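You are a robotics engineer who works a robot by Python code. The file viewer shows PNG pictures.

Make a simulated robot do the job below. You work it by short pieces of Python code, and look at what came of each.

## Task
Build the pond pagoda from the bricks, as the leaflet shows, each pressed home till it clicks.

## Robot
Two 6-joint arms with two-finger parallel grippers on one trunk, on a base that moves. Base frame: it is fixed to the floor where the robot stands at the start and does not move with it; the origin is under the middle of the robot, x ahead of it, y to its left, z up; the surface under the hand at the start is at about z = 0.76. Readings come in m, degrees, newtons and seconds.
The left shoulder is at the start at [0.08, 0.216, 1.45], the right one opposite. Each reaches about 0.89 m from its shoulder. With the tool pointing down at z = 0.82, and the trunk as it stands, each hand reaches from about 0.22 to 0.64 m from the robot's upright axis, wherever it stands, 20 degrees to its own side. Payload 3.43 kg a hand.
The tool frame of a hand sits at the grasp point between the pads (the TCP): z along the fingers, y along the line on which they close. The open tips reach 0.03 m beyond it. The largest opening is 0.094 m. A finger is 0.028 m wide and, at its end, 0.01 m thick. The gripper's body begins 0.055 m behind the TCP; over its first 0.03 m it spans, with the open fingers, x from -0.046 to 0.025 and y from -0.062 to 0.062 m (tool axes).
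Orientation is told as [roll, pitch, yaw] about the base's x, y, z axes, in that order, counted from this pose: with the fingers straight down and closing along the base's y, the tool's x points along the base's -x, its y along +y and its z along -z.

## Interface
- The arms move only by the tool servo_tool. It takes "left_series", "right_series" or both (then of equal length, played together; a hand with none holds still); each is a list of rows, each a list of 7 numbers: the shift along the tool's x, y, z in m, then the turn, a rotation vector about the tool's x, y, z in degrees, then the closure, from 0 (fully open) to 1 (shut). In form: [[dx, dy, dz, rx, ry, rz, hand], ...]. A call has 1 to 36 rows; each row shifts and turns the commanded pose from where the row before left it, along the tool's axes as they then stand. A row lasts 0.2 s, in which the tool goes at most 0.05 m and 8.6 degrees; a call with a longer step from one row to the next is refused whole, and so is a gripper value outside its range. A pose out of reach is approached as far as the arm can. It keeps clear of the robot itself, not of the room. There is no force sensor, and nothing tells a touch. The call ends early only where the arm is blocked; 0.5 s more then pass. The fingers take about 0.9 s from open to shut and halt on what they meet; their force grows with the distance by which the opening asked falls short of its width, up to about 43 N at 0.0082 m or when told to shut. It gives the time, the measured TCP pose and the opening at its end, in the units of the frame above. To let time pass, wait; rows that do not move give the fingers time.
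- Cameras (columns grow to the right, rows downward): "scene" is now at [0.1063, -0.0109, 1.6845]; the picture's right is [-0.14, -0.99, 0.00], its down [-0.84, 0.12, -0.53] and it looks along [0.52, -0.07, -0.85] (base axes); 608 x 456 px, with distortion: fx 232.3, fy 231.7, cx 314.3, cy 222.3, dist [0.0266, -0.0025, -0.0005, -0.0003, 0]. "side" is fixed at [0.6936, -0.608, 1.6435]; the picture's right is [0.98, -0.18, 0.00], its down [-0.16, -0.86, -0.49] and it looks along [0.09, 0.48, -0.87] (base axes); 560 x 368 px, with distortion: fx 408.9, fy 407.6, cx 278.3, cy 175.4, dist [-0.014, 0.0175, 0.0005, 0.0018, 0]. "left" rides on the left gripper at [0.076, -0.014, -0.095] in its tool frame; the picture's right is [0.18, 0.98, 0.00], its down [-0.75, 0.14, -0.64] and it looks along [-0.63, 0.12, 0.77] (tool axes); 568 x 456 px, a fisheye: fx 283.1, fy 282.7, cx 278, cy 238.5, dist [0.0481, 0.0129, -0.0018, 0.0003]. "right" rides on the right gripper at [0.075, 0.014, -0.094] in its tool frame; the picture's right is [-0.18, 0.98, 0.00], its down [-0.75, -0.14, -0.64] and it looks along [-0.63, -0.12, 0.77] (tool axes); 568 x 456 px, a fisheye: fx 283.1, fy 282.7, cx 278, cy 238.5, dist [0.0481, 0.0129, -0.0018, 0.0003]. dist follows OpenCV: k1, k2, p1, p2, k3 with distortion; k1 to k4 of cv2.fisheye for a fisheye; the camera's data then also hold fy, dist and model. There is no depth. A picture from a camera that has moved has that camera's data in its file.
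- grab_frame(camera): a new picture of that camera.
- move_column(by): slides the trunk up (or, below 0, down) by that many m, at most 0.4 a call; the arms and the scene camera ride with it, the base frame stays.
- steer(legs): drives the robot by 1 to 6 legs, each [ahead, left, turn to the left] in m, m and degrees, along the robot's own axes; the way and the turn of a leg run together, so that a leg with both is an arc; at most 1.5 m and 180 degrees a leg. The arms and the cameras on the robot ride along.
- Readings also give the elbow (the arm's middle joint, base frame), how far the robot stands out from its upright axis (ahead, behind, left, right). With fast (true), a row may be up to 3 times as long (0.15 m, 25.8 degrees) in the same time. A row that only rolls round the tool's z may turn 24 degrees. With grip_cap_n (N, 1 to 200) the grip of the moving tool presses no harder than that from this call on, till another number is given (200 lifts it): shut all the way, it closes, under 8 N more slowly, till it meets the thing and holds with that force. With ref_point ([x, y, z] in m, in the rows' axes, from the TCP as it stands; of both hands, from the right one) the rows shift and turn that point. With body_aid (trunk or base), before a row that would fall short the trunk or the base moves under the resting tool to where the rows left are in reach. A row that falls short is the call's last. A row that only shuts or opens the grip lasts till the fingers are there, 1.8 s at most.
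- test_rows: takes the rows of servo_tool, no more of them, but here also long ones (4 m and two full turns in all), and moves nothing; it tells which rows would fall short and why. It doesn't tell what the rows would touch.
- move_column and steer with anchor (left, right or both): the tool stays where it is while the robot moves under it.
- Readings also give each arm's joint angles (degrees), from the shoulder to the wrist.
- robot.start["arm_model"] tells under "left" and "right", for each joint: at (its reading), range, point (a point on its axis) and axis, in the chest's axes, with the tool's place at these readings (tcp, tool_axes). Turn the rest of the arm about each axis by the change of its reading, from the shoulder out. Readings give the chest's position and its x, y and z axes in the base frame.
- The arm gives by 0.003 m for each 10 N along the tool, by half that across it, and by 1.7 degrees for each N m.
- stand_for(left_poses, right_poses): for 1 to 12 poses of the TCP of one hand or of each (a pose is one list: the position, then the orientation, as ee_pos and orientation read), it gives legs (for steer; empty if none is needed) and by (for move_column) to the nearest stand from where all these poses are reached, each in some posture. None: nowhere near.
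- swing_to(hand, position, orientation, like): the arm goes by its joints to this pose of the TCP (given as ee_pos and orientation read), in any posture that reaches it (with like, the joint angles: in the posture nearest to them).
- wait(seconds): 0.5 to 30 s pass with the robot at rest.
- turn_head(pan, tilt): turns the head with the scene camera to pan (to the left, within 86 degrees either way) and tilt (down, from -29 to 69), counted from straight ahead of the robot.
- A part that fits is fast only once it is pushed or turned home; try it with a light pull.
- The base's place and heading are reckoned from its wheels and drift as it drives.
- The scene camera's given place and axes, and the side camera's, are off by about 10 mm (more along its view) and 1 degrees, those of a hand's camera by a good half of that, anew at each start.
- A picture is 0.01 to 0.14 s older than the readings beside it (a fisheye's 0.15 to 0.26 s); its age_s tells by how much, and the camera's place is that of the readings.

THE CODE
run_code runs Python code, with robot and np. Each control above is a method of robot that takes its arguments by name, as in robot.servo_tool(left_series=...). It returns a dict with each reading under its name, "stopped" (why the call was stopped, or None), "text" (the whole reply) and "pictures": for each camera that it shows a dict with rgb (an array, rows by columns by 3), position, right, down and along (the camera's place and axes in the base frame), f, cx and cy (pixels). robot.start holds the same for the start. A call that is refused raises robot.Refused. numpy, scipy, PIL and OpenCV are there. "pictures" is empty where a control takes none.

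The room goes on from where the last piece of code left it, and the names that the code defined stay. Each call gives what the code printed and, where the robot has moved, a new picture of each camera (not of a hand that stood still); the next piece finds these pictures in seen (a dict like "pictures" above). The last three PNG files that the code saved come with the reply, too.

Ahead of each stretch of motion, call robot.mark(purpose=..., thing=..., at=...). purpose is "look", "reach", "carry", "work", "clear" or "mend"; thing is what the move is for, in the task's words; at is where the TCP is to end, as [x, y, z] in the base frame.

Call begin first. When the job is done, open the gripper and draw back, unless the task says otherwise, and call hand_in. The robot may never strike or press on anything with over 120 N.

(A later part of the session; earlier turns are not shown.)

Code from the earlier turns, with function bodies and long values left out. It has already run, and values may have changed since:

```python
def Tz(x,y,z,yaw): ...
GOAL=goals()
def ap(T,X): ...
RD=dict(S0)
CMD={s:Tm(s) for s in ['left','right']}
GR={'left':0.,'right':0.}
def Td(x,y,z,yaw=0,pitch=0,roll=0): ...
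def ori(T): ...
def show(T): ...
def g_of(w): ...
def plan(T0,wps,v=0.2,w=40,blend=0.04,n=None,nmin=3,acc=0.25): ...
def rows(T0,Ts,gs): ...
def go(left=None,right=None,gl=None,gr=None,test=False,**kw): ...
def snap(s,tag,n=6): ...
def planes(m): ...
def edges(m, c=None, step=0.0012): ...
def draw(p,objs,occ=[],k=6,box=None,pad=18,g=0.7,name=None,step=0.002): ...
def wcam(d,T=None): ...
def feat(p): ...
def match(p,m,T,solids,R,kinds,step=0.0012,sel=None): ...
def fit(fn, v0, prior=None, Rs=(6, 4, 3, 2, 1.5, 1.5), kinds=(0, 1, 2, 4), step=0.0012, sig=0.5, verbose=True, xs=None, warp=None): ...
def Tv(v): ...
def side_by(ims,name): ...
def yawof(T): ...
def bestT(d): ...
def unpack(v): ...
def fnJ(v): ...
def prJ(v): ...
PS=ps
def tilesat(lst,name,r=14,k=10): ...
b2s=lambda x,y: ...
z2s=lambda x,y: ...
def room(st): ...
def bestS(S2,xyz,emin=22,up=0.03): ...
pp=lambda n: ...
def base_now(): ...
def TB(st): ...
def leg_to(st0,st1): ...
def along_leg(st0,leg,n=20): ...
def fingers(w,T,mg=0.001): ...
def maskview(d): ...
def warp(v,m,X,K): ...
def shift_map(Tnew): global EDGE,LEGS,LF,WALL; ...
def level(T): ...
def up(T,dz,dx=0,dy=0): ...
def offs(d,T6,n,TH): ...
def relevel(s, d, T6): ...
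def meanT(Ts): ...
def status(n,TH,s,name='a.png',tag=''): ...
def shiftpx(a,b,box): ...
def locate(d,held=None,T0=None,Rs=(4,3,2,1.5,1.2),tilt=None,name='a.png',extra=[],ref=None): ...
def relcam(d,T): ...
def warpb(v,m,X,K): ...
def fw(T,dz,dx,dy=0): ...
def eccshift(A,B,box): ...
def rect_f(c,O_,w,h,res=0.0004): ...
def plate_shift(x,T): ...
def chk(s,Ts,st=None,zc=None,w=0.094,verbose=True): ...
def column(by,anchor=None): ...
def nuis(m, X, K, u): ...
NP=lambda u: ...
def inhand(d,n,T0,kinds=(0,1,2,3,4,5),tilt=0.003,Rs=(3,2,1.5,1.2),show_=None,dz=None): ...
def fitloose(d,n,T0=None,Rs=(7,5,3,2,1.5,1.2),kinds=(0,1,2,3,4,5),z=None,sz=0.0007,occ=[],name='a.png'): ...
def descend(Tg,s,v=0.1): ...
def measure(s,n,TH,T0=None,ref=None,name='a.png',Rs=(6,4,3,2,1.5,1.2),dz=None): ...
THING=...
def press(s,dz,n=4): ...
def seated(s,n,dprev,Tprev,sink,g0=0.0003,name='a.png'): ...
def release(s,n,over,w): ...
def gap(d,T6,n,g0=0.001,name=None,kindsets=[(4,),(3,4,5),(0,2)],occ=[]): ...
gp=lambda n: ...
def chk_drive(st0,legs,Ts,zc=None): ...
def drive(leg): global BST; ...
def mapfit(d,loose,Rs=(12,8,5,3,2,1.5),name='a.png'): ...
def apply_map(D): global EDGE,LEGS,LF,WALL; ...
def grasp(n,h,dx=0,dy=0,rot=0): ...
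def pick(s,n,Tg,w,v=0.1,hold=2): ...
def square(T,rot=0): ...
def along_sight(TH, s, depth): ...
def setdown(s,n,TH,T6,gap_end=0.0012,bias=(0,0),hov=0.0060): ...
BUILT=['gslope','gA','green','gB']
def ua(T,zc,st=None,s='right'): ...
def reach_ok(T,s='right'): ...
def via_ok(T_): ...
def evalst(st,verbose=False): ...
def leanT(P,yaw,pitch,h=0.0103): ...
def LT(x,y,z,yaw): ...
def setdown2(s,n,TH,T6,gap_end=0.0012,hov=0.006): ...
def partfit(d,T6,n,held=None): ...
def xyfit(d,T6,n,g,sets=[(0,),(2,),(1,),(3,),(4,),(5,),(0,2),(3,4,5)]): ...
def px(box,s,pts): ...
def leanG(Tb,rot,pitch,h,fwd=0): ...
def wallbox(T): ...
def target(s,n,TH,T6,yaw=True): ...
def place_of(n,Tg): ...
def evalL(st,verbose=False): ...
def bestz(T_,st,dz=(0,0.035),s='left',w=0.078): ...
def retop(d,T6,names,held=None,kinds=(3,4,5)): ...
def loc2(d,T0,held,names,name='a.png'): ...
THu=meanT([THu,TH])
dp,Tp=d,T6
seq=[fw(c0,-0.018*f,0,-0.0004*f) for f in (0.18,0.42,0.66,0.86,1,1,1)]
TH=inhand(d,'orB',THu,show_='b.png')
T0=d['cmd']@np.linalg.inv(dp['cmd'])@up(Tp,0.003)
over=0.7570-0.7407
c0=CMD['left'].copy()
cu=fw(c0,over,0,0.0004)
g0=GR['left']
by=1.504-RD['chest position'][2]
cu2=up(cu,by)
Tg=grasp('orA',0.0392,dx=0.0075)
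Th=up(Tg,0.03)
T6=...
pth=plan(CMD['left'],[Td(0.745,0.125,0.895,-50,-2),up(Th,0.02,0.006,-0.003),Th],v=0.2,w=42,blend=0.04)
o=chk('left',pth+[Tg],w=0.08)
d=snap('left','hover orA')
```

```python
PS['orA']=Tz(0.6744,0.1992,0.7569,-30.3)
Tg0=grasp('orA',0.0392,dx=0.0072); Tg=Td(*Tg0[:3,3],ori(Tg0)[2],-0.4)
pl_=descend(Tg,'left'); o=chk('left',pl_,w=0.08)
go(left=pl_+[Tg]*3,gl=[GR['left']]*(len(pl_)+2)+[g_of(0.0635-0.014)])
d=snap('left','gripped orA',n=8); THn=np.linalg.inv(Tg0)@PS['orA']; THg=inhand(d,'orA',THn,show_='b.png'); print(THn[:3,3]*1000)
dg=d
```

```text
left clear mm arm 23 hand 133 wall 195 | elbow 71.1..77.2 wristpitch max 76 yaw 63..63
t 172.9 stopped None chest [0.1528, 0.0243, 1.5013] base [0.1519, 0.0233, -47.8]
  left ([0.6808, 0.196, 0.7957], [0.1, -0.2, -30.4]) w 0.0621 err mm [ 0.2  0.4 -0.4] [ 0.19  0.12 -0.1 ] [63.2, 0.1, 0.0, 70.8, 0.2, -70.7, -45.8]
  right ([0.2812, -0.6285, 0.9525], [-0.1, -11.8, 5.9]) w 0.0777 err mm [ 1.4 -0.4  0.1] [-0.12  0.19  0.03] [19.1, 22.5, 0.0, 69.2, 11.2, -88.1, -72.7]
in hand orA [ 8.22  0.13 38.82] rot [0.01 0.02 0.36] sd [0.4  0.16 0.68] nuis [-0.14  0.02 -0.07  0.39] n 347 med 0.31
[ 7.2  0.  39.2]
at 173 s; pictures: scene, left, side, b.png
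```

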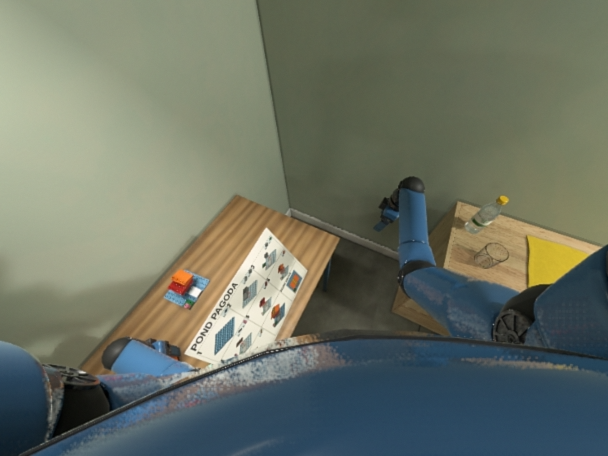

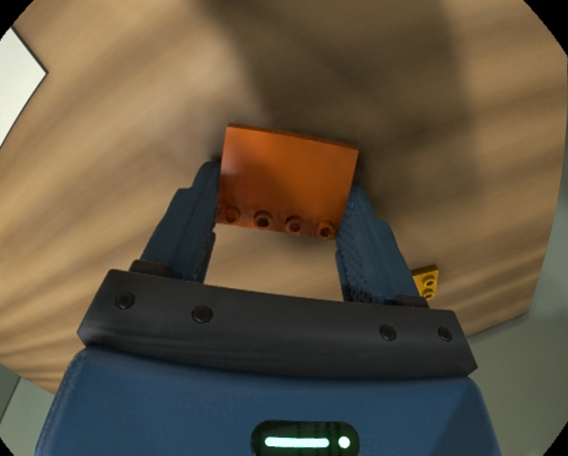

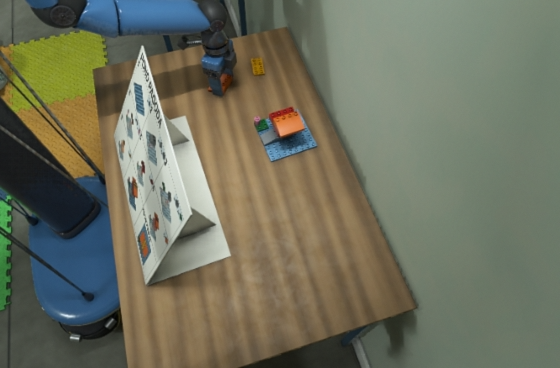

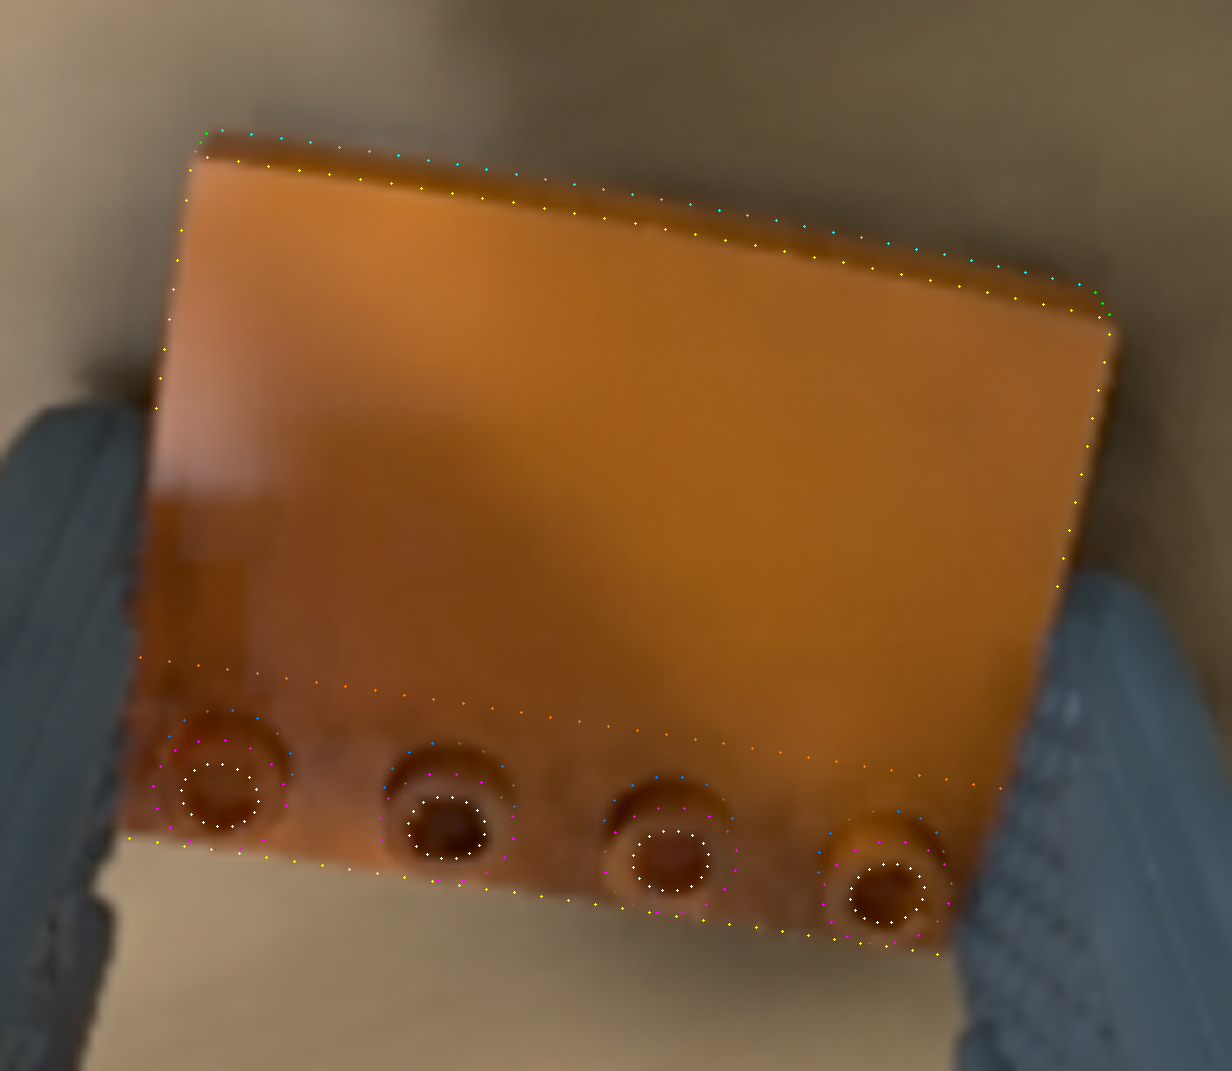

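```python
PS['plate']=Tz(0.8233,-0.0036,0.7572,11.55)
Tt=level(PS['plate']@GOAL['orA']@np.linalg.inv(THg)); print(Tt[:3,3],ori(Tt))
c0=CMD['left']; Th=fw(Tt,0.009,0,0.004)
wps=[up(c0,0.045,0.004,-0.002),Td(0.752,0.125,0.882,-55),fw(Tt,0.02,-0.004,0.04),fw(Tt,0.012,0,0.012),Th]
pth=plan(c0,wps,v=0.19,w=42,blend=0.03); n=len(pth)
o=chk('left',pth+[up(Tt,-0.018)],w=0.064)
for P,a in zip(pth,o): print(P[:3,3].round(3),ori(P).round(0),(a[:3]*1000).round(0),a[3:].round(0),((np.linalg.inv(PS['plate'])@P@THg)[:3,3]*1000).round())
t=robot.test_rows(left_series=rows(CMD['left'],pth+[up(Tt,-0.018)],GR['left']))['text']; print(t)
if 'every row' in t and o[:,:3].min()>0.02:
    robot.mark(purpose='carry',thing=THING['orA'],at=Tt[:3,3].round(4).tolist())
    go(left=pth+[Th]*4)
    d=snap('left','place orA',n=8); TH=inhand(d,'orA',THg,show_='b.png')
    T_=locate(d,('orA',TH),Rs=(8,6,4,3),tilt=0.001,name=None)
    T6=loc2(d,T_,('orA',TH),['orB']); offs(d,T6,'orA',TH)
```

```text
[0.82   0.0124 0.8664] [  0.       0.     -78.8072]
left clear mm arm 24 hand 133 wall 66 | elbow 51.2..82.3 wristpitch max 86 yaw 36..63
[0.681 0.195 0.802] [ -0.  -0. -30.] [ 24. 133. 196.] [73. 72. 63.] [-105.  229.    6.]
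[0.683 0.195 0.819] [  0.  -0. -30.] [ 28. 133. 195.] [77. 75. 63.] [-104.  228.   23.]
[0.693 0.185 0.844] [  0.  -0. -33.] [ 32. 134. 183.] [82. 80. 61.] [-95. 217.  48.]
[0.715 0.162 0.86 ] [  0.  -0. -42.] [ 33. 137. 160.] [82. 83. 56.] [-77. 191.  64.]
[0.738 0.139 0.873] [  0.  -0. -50.] [ 36. 146. 137.] [82. 85. 52.] [-59. 164.  77.]
[0.759 0.115 0.882] [  0.  -0. -58.] [ 40. 158. 116.] [79. 86. 49.] [-42. 137.  86.]
[0.779 0.089 0.884] [  0.  -0. -66.] [ 45. 171.  98.] [75. 85. 45.] [-26. 108.  88.]
[0.799 0.063 0.885] [  0.  -0. -75.] [ 53. 186.  81.] [70. 84. 42.] [-11.  78.  89.]
[0.813 0.038 0.882] [  0.  -0. -79.] [ 61. 196.  70.] [65. 82. 39.] [-2. 51. 86.]
[0.818 0.022 0.877] [  0.   0. -79.] [ 65. 200.  67.] [61. 81. 37.] [ 0. 34. 81.]
[0.819 0.016 0.875] [  0.   0. -79.] [ 66. 200.  66.] [60. 80. 36.] [ 0. 29. 79.]
every row is in reach
t 176.0 stopped None chest [0.1527, 0.0242, 1.5013] base [0.1519, 0.0233, -47.8]
  left ([0.8197, 0.0169, 0.875], [-0.2, 0.1, -78.9]) w 0.0621 err mm [ 0.5  0.6 -0.4] [ 0.06  0.22 -0.09] [36.2, 19.9, 0.0, 59.7, 0.0, -79.8, -67.3]
  right ([0.2812, -0.6286, 0.9525], [-0.1, -11.8, 5.9]) w 0.0777 err mm [ 1.4 -0.5  0.1] [-0.12  0.19  0.03] [19.1, 22.5, 0.0, 69.2, 11.2, -88.1, -72.7]
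in hand orA [ 7.86  0.34 39.18] rot [0.02 0.03 0.24] sd [0.42 0.14 0.68] nuis [-0.07 -0.04  0.01  0.23] n 342 med 0.30
fit [(0, 0, 704, 0.48), (0, 1, 36, 0.17), (0, 3, 197, 0.53), (0, 6, 102, 0.41), (0, 9, 257, 0.65)]
plate [ 0.8225 -0.003   0.7576] yaw 11.48 tilt [ 0.   -0.03] sd [0.08 0.1  0.19]
fit [(0, 0, 679, 0.3), (0, 1, 36, 0.22), (0, 3, 195, 0.3), (0, 6, 100, 0.33), (0, 9, 250, 0.47)]
plate [ 0.8225 -0.003   0.7577] yaw 11.49 tilt [-0.   -0.02] sd [0.09 0.11 0.21]
fit [(0, 0, 656, 0.27), (0, 1, 36, 0.3), (0, 3, 191, 0.3), (0, 6, 99, 0.29), (0, 9, 238, 0.36)]
plate [ 0.8226 -0.003   0.7576] yaw 11.64 tilt [ 0.03 -0.4 ] sd [0.12 0.13 0.26]
top shift mm [-0.11 -0.04] [151]
brick rel. to its seat mm [-3.02  1.43  8.24] deg [-0.38 -0.01 -0.21]
at 176 s; pictures: scene, left, side, b.png, a.png
```

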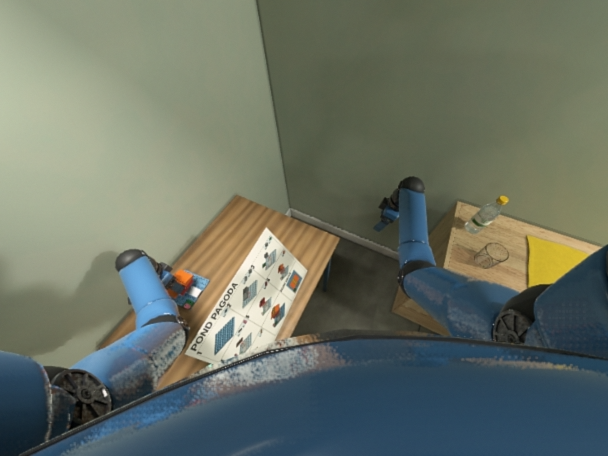

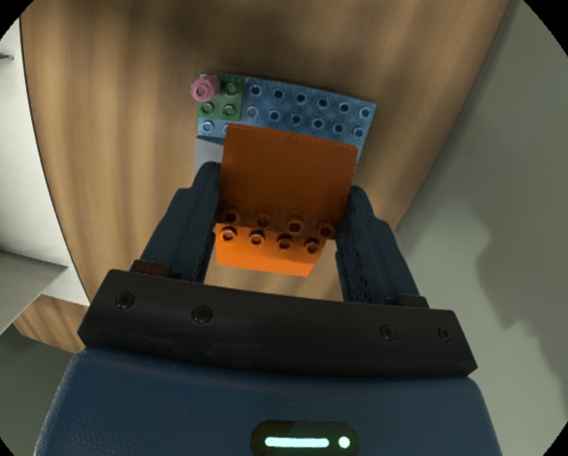

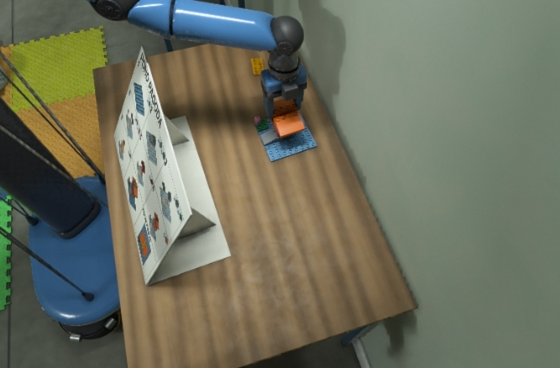

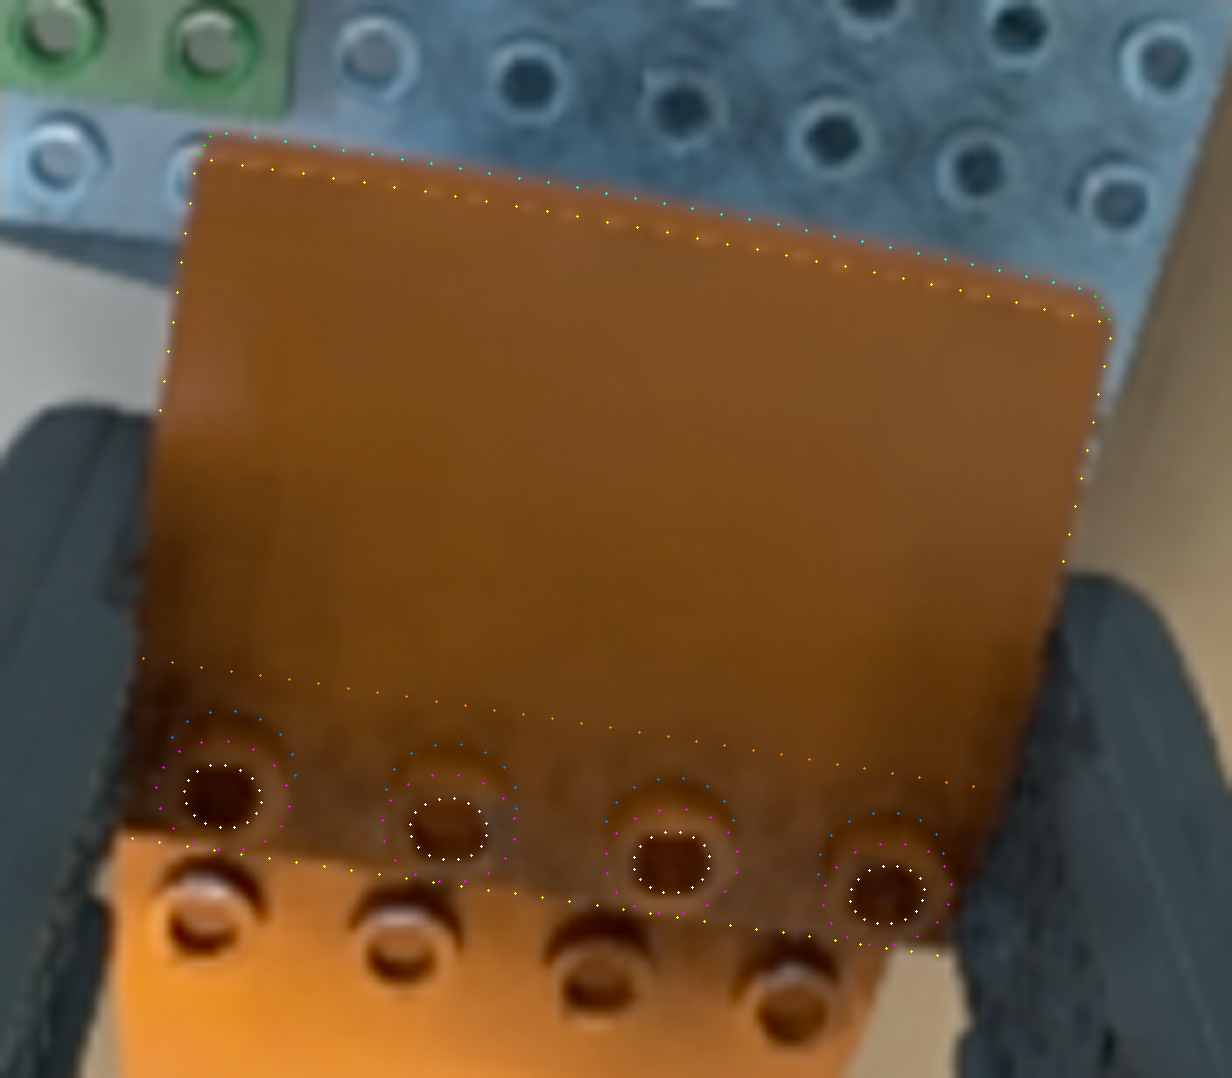

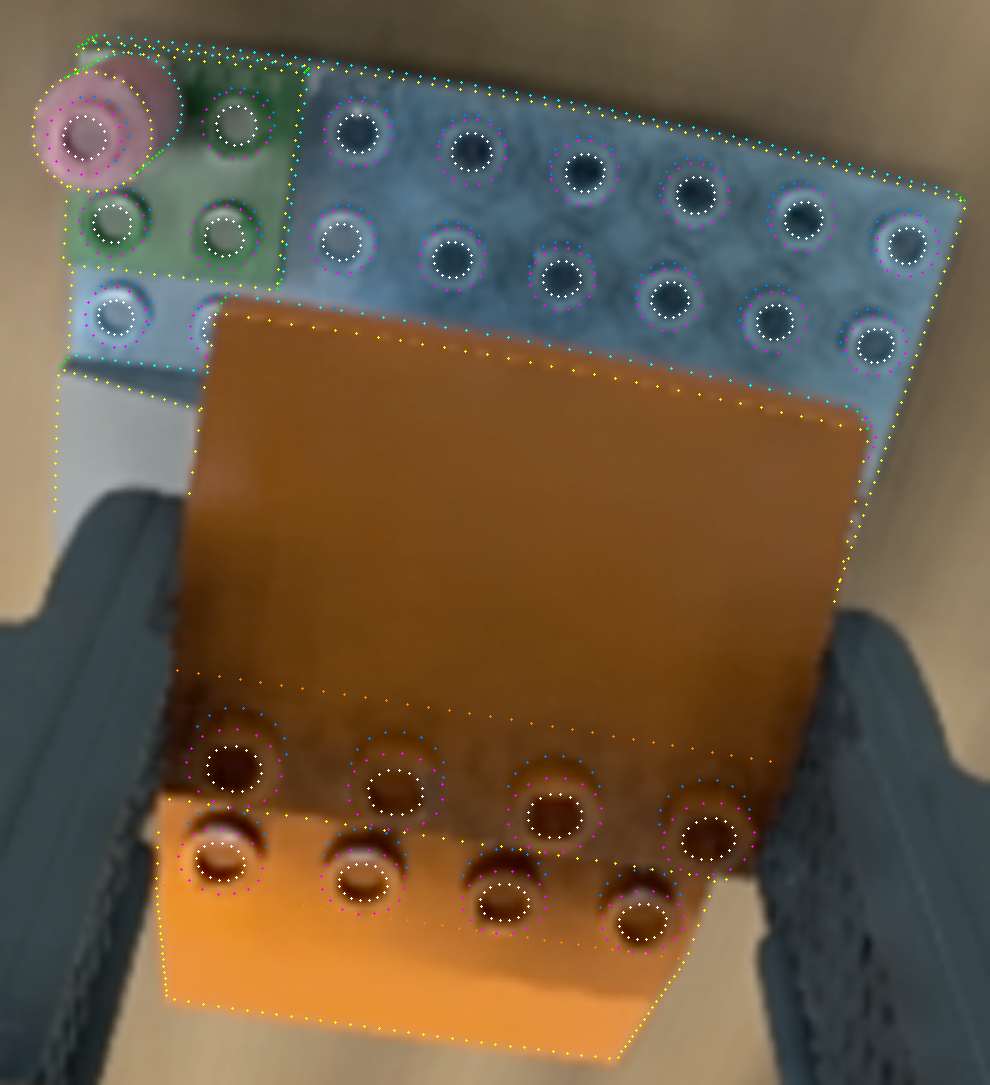

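```python
GOAL['orB']=Tz(0.0002,-0.02335,0.0704,90)
THu=meanT([TH,TH,THg]); print(THu[:3,3]*1000)
T6=loc2(d,T6,('orA',THu),['orB'],name=None); offs(d,T6,'orA',THu)
d0,T60=d,T6
Tt=target('left','orA',THu,T6); print(Tt[:3,3],ori(Tt))
Th=fw(Tt,0.0058,0,0.0006)
robot.mark(purpose='carry',thing=THING['orA'],at=Tt[:3,3].round(4).tolist())
go(left=[fw(Tt,0.007,0.0005,0.0018),fw(Tt,0.0061,0,0.0008),Th,Th,Th,Th,Th])
d=snap('left','place orA',n=8); TH=inhand(d,'orA',THu); T6=loc2(d,T60,('orA',THu),['orB']); offs(d,T6,'orA',THu); offs(d,T6,'orA',TH)
```

```text
[ 7.983   0.2672 39.0631]
fit [(0, 0, 678, 0.3), (0, 1, 36, 0.21), (0, 3, 194, 0.3), (0, 6, 100, 0.33), (0, 9, 248, 0.53)]
plate [ 0.8225 -0.003   0.7578] yaw 11.47 tilt [ 0.   -0.02] sd [0.09 0.11 0.22]
fit [(0, 0, 648, 0.27), (0, 1, 36, 0.29), (0, 3, 192, 0.3), (0, 6, 99, 0.3), (0, 9, 232, 0.39)]
plate [ 0.8226 -0.003   0.7577] yaw 11.63 tilt [ 0.05 -0.37] sd [0.12 0.13 0.27]
top shift mm [-0.23 -0.09] [151]
brick rel. to its seat mm [-3.21  1.46  8.26] deg [-0.36 -0.03 -0.16]
[0.8185 0.0129 0.8672] [  0.       0.     -78.6521]
t 177.5 stopped None chest [0.1528, 0.0242, 1.5013] base [0.1519, 0.0233, -47.8]
  left ([0.8195, 0.0123, 0.872], [-0.2, 0.1, -78.9]) w 0.0621 err mm [ 1.1 -1.2 -1. ] [ 0.06  0.22 -0.25] [35.8, 20.1, 0.0, 59.0, 0.0, -79.3, -66.9]
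  right ([0.2812, -0.6286, 0.9525], [-0.1, -11.8, 5.9]) w 0.0777 err mm [ 1.4 -0.5  0.1] [-0.12  0.19  0.03] [19.1, 22.5, 0.0, 69.2, 11.2, -88.1, -72.7]
in hand orA [ 7.91  0.32 39.09] rot [0.02 0.02 0.2 ] sd [0.4  0.14 0.67] nuis [-0.05 -0.04  0.03  0.19] n 352 med 0.30
fit [(0, 0, 719, 0.25), (0, 1, 35, 0.13), (0, 3, 195, 0.36), (0, 6, 102, 0.31), (0, 9, 233, 0.41)]
plate [ 0.8226 -0.0024  0.758 ] yaw 11.61 tilt [ 0.   -0.02] sd [0.09 0.1  0.21]
fit [(0, 0, 697, 0.23), (0, 1, 34, 0.22), (0, 3, 193, 0.28), (0, 6, 98, 0.3), (0, 9, 227, 0.37)]
plate [ 0.8228 -0.0024  0.7578] yaw 11.78 tilt [ 0.16 -0.31] sd [0.11 0.12 0.26]
top shift mm [-0.09 -0.09] [135]
brick rel. to its seat mm [-0.21 -0.39  5.62] deg [-0.3  -0.13 -0.15]
brick rel. to its seat mm [-0.13 -0.34  5.59] deg [-0.29 -0.14 -0.23]
at 178 s; pictures: scene, left, side, a.png
```

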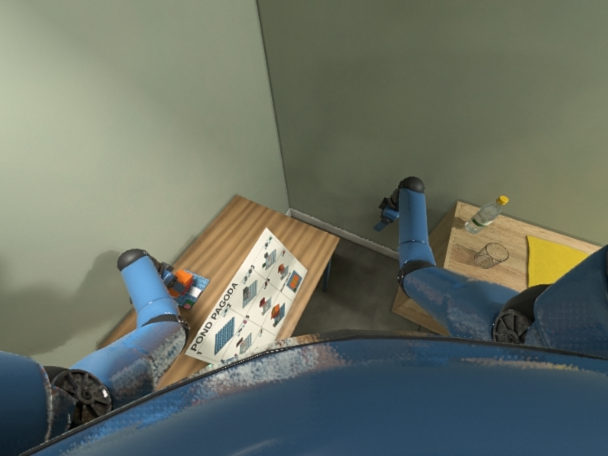

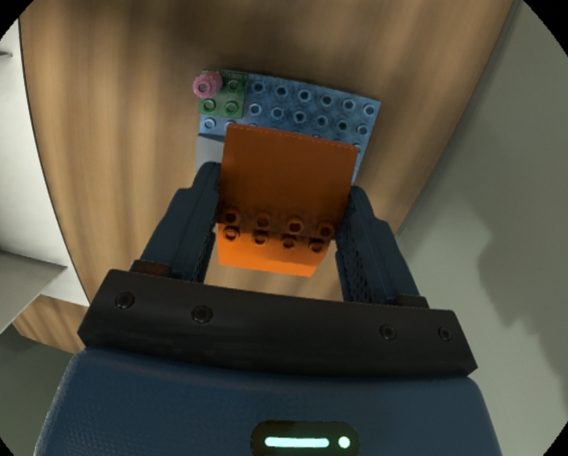

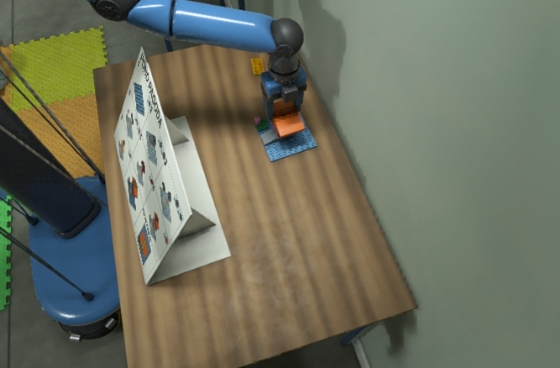

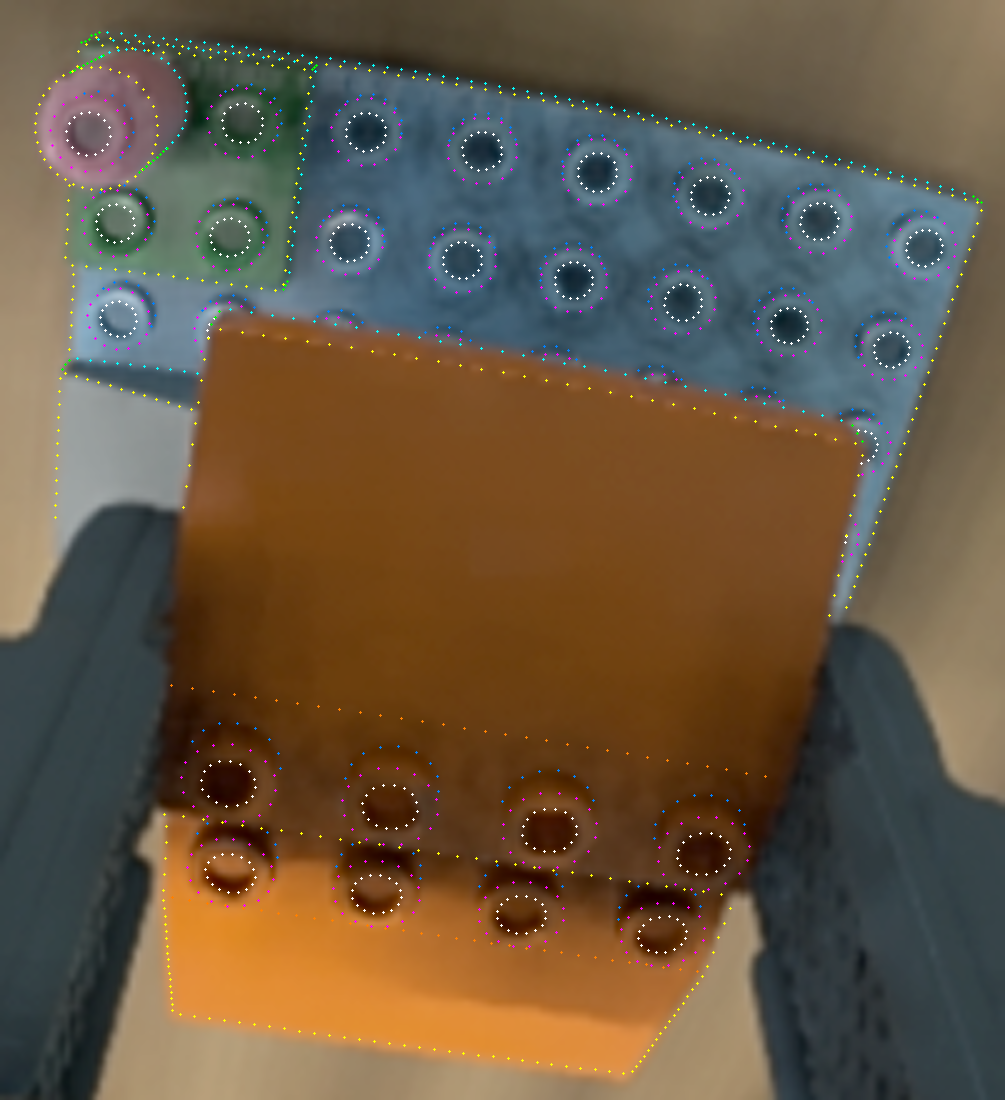

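```python
d1,T61=d,T6
THu=meanT([THu,TH])
Tt=target('left','orA',THu,T6,yaw=False)
robot.mark(purpose='work',thing=THING['orA'],at=Tt[:3,3].round(4).tolist())
go(left=[up(Tt,z) for z in (0.0055,0.0051,0.0046,0.004,0.0033,0.0024,0.0016,0.0016,0.0016)])
d=snap('left','place orA',n=8); TH=inhand(d,'orA',THu); T6=loc2(d,up(T61,-0.002),('orA',THu),['orB']); offs(d,T6,'orA',THu); offs(d,T6,'orA',TH)
```

```text
t 179.4 stopped None chest [0.1522, 0.0234, 1.5018] base [0.1519, 0.0233, -47.8]
  left ([0.8191, 0.0138, 0.8706], [-0.2, 0.1, -78.9]) w 0.0621 err mm [0.3 0.4 1.6] [ 0.06  0.22 -0.25] [35.7, 20.4, 0.0, 58.0, 0.0, -78.5, -66.7]
  right ([0.2811, -0.6285, 0.9525], [-0.1, -11.8, 5.9]) w 0.0777 err mm [ 1.3 -0.4  0.1] [-0.12  0.19  0.03] [19.1, 22.5, 0.0, 69.2, 11.2, -88.1, -72.7]
in hand orA [ 7.92  0.29 39.09] rot [0.02 0.03 0.13] sd [0.4  0.14 0.68] nuis [-0.06 -0.04  0.03  0.22] n 350 med 0.28
fit [(0, 0, 736, 0.26), (0, 1, 37, 0.09), (0, 3, 195, 0.34), (0, 6, 99, 0.33), (0, 9, 248, 0.41)]
plate [ 0.8225 -0.0016  0.7567] yaw 11.54 tilt [ 0.   -0.02] sd [0.08 0.1  0.2 ]
fit [(0, 0, 716, 0.25), (0, 1, 36, 0.13), (0, 3, 194, 0.3), (0, 6, 98, 0.27), (0, 9, 238, 0.38)]
plate [ 0.8225 -0.0016  0.7565] yaw 11.65 tilt [ 0.2  -0.22] sd [0.11 0.12 0.25]
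top shift mm [-0.27 -0.16] [152]
brick rel. to its seat mm [0.74 0.1  2.9 ] deg [-0.21 -0.18 -0.06]
brick rel. to its seat mm [0.77 0.1  2.89] deg [-0.2  -0.18 -0.17]
at 179 s; pictures: scene, side, a.png
```

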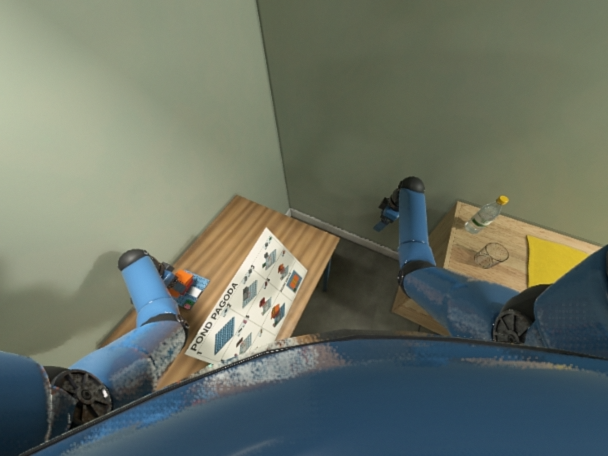

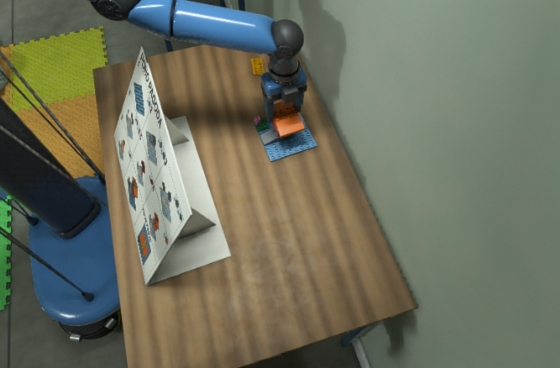

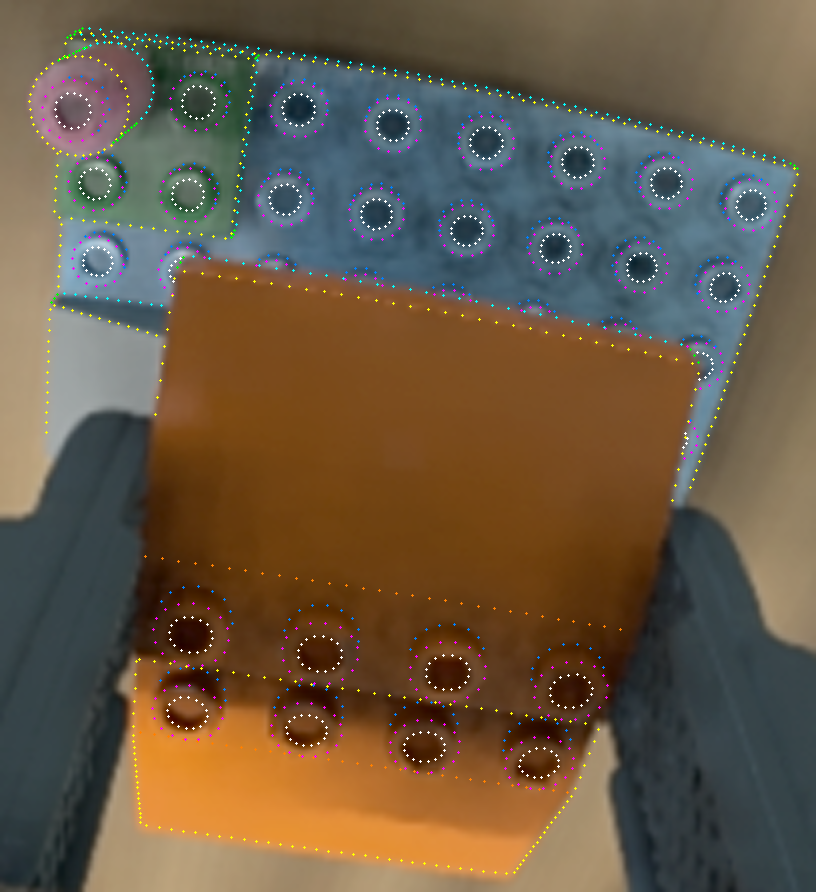

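```python
dp,Tp=d,T6
c0=CMD['left'].copy()
seq=[up(c0,-0.0185*f) for f in (0.18,0.42,0.66,0.86,1,1,1)]
go(left=seq)
d=snap('left','pressed orA',n=8); TH=inhand(d,'orA',THu,show_='b.png'); T0=d['cmd']@np.linalg.inv(dp['cmd'])@up(Tp,0.003)
T6=loc2(d,T0,('orA',TH),['orB']); offs(d,T6,'orA',THu); offs(d,T6,'orA',TH)
```

```text
t 180.9 stopped None chest [0.146, 0.0245, 1.5021] base [0.1518, 0.0233, -47.8]
  left ([0.8175, 0.0118, 0.8649], [0.0, -0.1, -78.8]) w 0.0621 err mm [-1.3 -1.6 14.4] [-0.1  -0.02 -0.15] [35.8, 21.6, 0.0, 54.8, 0.1, -76.6, -66.9]
  right ([0.2775, -0.6262, 0.9518], [-0.2, -12.0, 5.9]) w 0.0777 err mm [-2.3  1.9 -0.6] [-0.19 -0.02  0.01] [19.1, 22.5, 0.0, 69.0, 11.2, -87.9, -72.7]
in hand orA [ 8.05  0.26 38.92] rot [0.01 0.03 0.21] sd [0.4  0.14 0.66] nuis [-0.07 -0.04  0.03  0.1 ] n 350 med 0.34
fit [(0, 0, 729, 0.26), (0, 1, 37, 0.2), (0, 3, 196, 0.31), (0, 6, 99, 0.44), (0, 9, 287, 0.42)]
plate [ 0.8221 -0.0017  0.7417] yaw 11.59 tilt [ 0.   -0.01] sd [0.08 0.1  0.19]
fit [(0, 0, 712, 0.24), (0, 1, 37, 0.28), (0, 3, 191, 0.29), (0, 6, 95, 0.37), (0, 9, 287, 0.38)]
plate [ 0.8222 -0.0017  0.7416] yaw 11.70 tilt [ 0.15 -0.16] sd [0.11 0.11 0.23]
top shift mm [-0.05 -0.18] [158]
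brick rel. to its seat mm [ 0.76  0.19 -0.64] deg [-0.15 -0.12 -0.11]
brick rel. to its seat mm [ 0.65  0.16 -0.48] deg [-0.15 -0.11 -0.14]
at 181 s; pictures: scene, right, left, side, b.png, a.png
```

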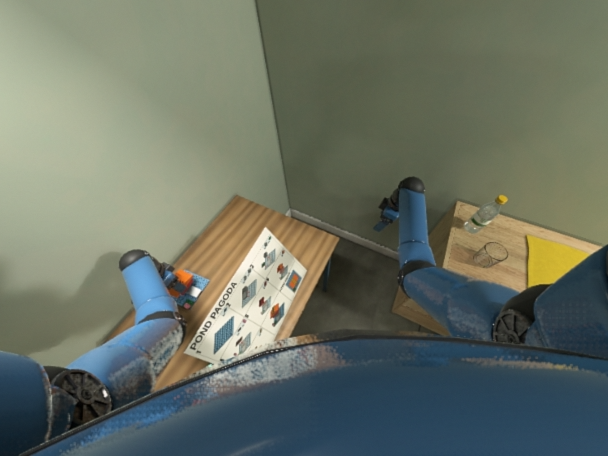

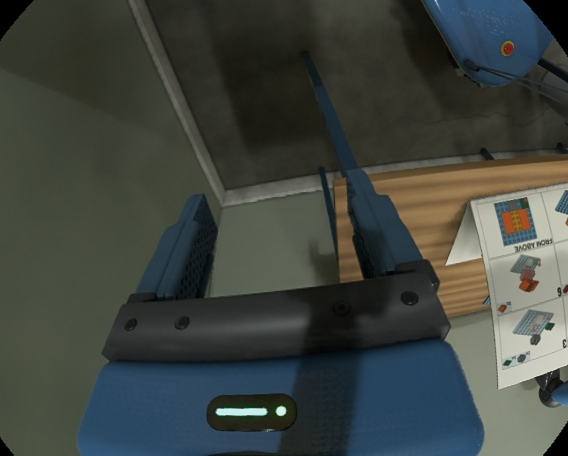

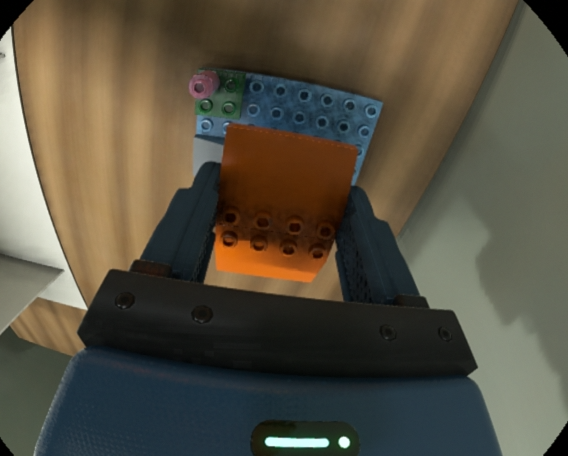

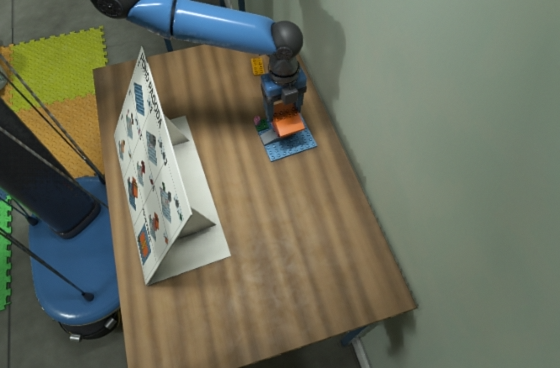

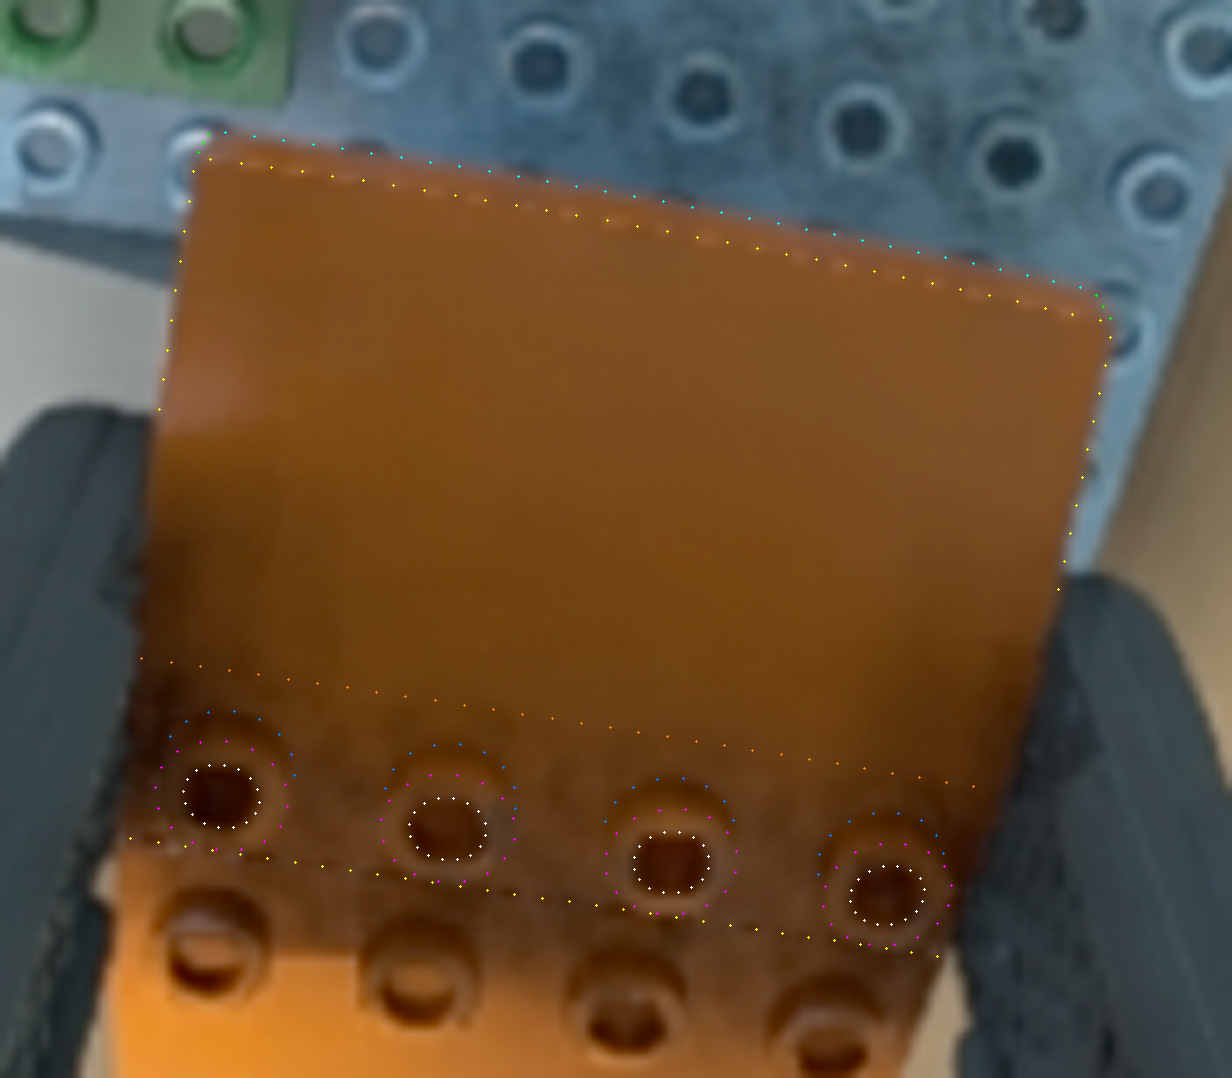

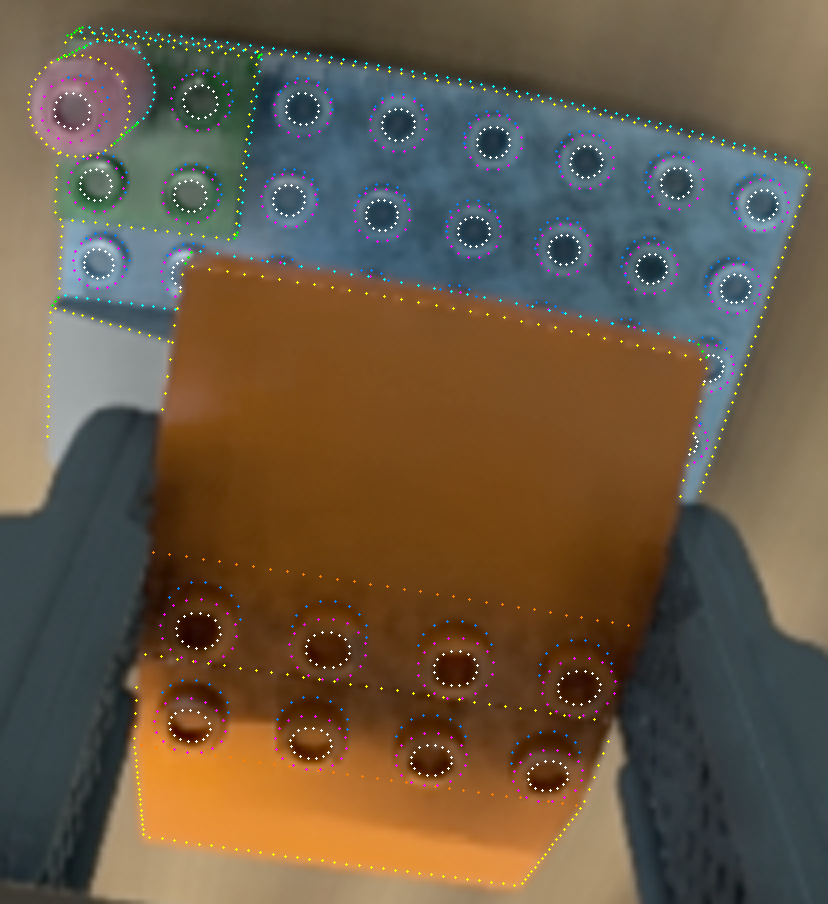

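```python
BUILT.append('orA'); dcal,Tcal=d,T6
GOAL['orA']=Tz(0.0003,0.0242,0.0704,-90); GOAL['yel']=Tz(0.00025,0.00042,0.0896,0)
PS['plate']=Tz(0.8224,-0.0016,0.7573,11.65)
over=0.7577-0.7416; c0=CMD['left'].copy(); cu=up(c0,over); g0=GR['left']
PS['yel'][2,3]=0.7570; print(show(PS['yel']))
Tg=grasp('yel',0.0347,rot=-90); Th=up(Tg,0.034)
pth=plan(cu,[up(cu,0.032,0,0.003),Td(0.805,0.14,0.885,-38),up(Th,0.018,0.001,-0.008),Th],v=0.2,w=42,blend=0.03); n=len(pth)
o=chk('left',pth+[Tg],w=0.08)
for P,a in zip(pth,o): print(P[:3,3].round(3),ori(P).round(0),(a[:3]*1000).round(0),a[3:].round(0),(ap(np.linalg.inv(PS['plate'])@P,[0,0,0.0328])[0]*1000).round())
t=robot.test_rows(left_series=rows(CMD['left'],[cu]+pth+[Tg],GR['left']))['text']; print(t,o[-1])
if 'every row' in t and o[:,:3].min()>0.02:
    robot.mark(purpose='clear',thing=THING['orA'],at=up(cu,0.03)[:3,3].round(4).tolist())
    go(left=[up(c0,over*0.35),up(c0,over*0.7),up(c0,over*0.93),cu,cu],gl=[g0]*4+[g_of(0.078)])
    dcal2=snap('left','released orA',n=8)
    robot.mark(purpose='reach',thing=THING['yel'],at=Tg[:3,3].round(4).tolist())
    go(left=pth+[Th]*2)
    d=snap('left','hover yel'); Tb2=fitloose(d,'yel',name=None,sz=0.01,Rs=(10,7,5,3,2,1.5,1.2)); Tb=fitloose(d,'yel',name='a.png',z=0.757,Rs=(10,7,5,3,2,1.5,1.2))
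```

```text
([0.7917, 0.2498, 0.757], [-180.0, 0.0, -91.05])
left clear mm arm 58 hand 189 wall 66 | elbow 30.5..69.1 wristpitch max 85 yaw 36..66
[0.819 0.014 0.872] [  0.   0. -79.] [ 67. 200.  67.] [59. 79. 36.] [-0. 16. 82.]
[0.819 0.017 0.889] [  0.   0. -78.] [ 67. 197.  67.] [64. 83. 36.] [ 0. 19. 99.]
[0.817 0.036 0.896] [  0.   0. -72.] [ 64. 196.  66.] [67. 85. 38.] [  2.  38. 106.]
[0.814 0.06  0.894] [  0.   0. -64.] [ 61. 198.  67.] [68. 85. 41.] [  4.  62. 104.]
[0.811 0.084 0.891] [  0.   0. -56.] [ 59. 199.  68.] [69. 84. 44.] [  6.  86. 101.]
[0.809 0.108 0.889] [  0.   0. -49.] [ 58. 194.  70.] [69. 84. 48.] [  9. 110.  98.]
[0.806 0.132 0.885] [  0.   0. -41.] [ 58. 190.  74.] [69. 84. 51.] [ 11. 134.  95.]
[0.803 0.154 0.879] [  0.   0. -33.] [ 59. 189.  78.] [67. 82. 54.] [ 13. 156.  89.]
[0.801 0.176 0.87 ] [  0.   0. -25.] [ 62. 191.  82.] [65. 81. 56.] [ 15. 178.  80.]
[0.798 0.198 0.862] [  0.   0. -17.] [ 66. 195.  83.] [63. 79. 59.] [ 16. 200.  71.]
[0.795 0.219 0.853] [ 0.  0. -9.] [ 71. 200.  84.] [59. 77. 62.] [ 18. 222.  63.]
[0.793 0.237 0.843] [ 0.  0. -3.] [ 77. 207.  86.] [56. 74. 64.] [ 20. 240.  53.]
[0.792 0.247 0.831] [ 0.  0. -1.] [ 83. 215.  86.] [51. 71. 66.] [ 20. 250.  41.]
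[0.792 0.25  0.826] [ 0.  0. -1.] [ 85. 218.  86.] [49. 69. 66.] [ 21. 252.  36.]
every row is in reach [ 0.1057  0.2337  0.0862 30.4538 57.7888 65.964 ]
t 182.4 stopped None chest [0.1522, 0.0236, 1.5019] base [0.1519, 0.0233, -47.8]
  left ([0.8185, 0.0141, 0.8653], [0.0, 0.0, -78.8]) w 0.0783 err mm [-0.3  0.7 -1.3] [ 0.    0.   -0.15] [35.8, 20.3, 0.0, 57.5, 0.0, -77.8, -66.8]
  right ([0.2811, -0.6282, 0.9541], [-0.2, -11.8, 5.8]) w 0.0777 err mm [ 1.3 -0.1  1.7] [-0.21  0.18 -0.09] [19.1, 22.5, 0.0, 69.2, 11.2, -88.1, -72.7]
t 185.7 stopped None chest [0.1522, 0.0236, 1.5019] base [0.1519, 0.0233, -47.8]
  left ([0.793, 0.2494, 0.8238], [0.0, 0.3, -1.2]) w 0.0783 err mm [ 1.3 -0.4 -1.9] [ 0.01  0.3  -0.15] [65.8, 21.2, 0.0, 48.1, -0.2, -69.5, -19.2]
  right ([0.2811, -0.6282, 0.9538], [-0.2, -11.8, 5.8]) w 0.0777 err mm [ 1.3 -0.1  1.4] [-0.21  0.18 -0.09] [19.1, 22.5, 0.0, 69.2, 11.2, -88.1, -72.7]
yel [0.7893 0.2507 0.7559] yaw 88.60 sd [0.44 0.14 0.96] nuis [-0.04  0.13 -0.02  0.97] n 515 med 0.38
yel [0.7888 0.2507 0.757 ] yaw 88.68 sd [0.27 0.13 0.56] nuis [ 0.03  0.15 -0.06  0.73] n 499 med 0.32
at 186 s; pictures: scene, right, left, side, a.png
```

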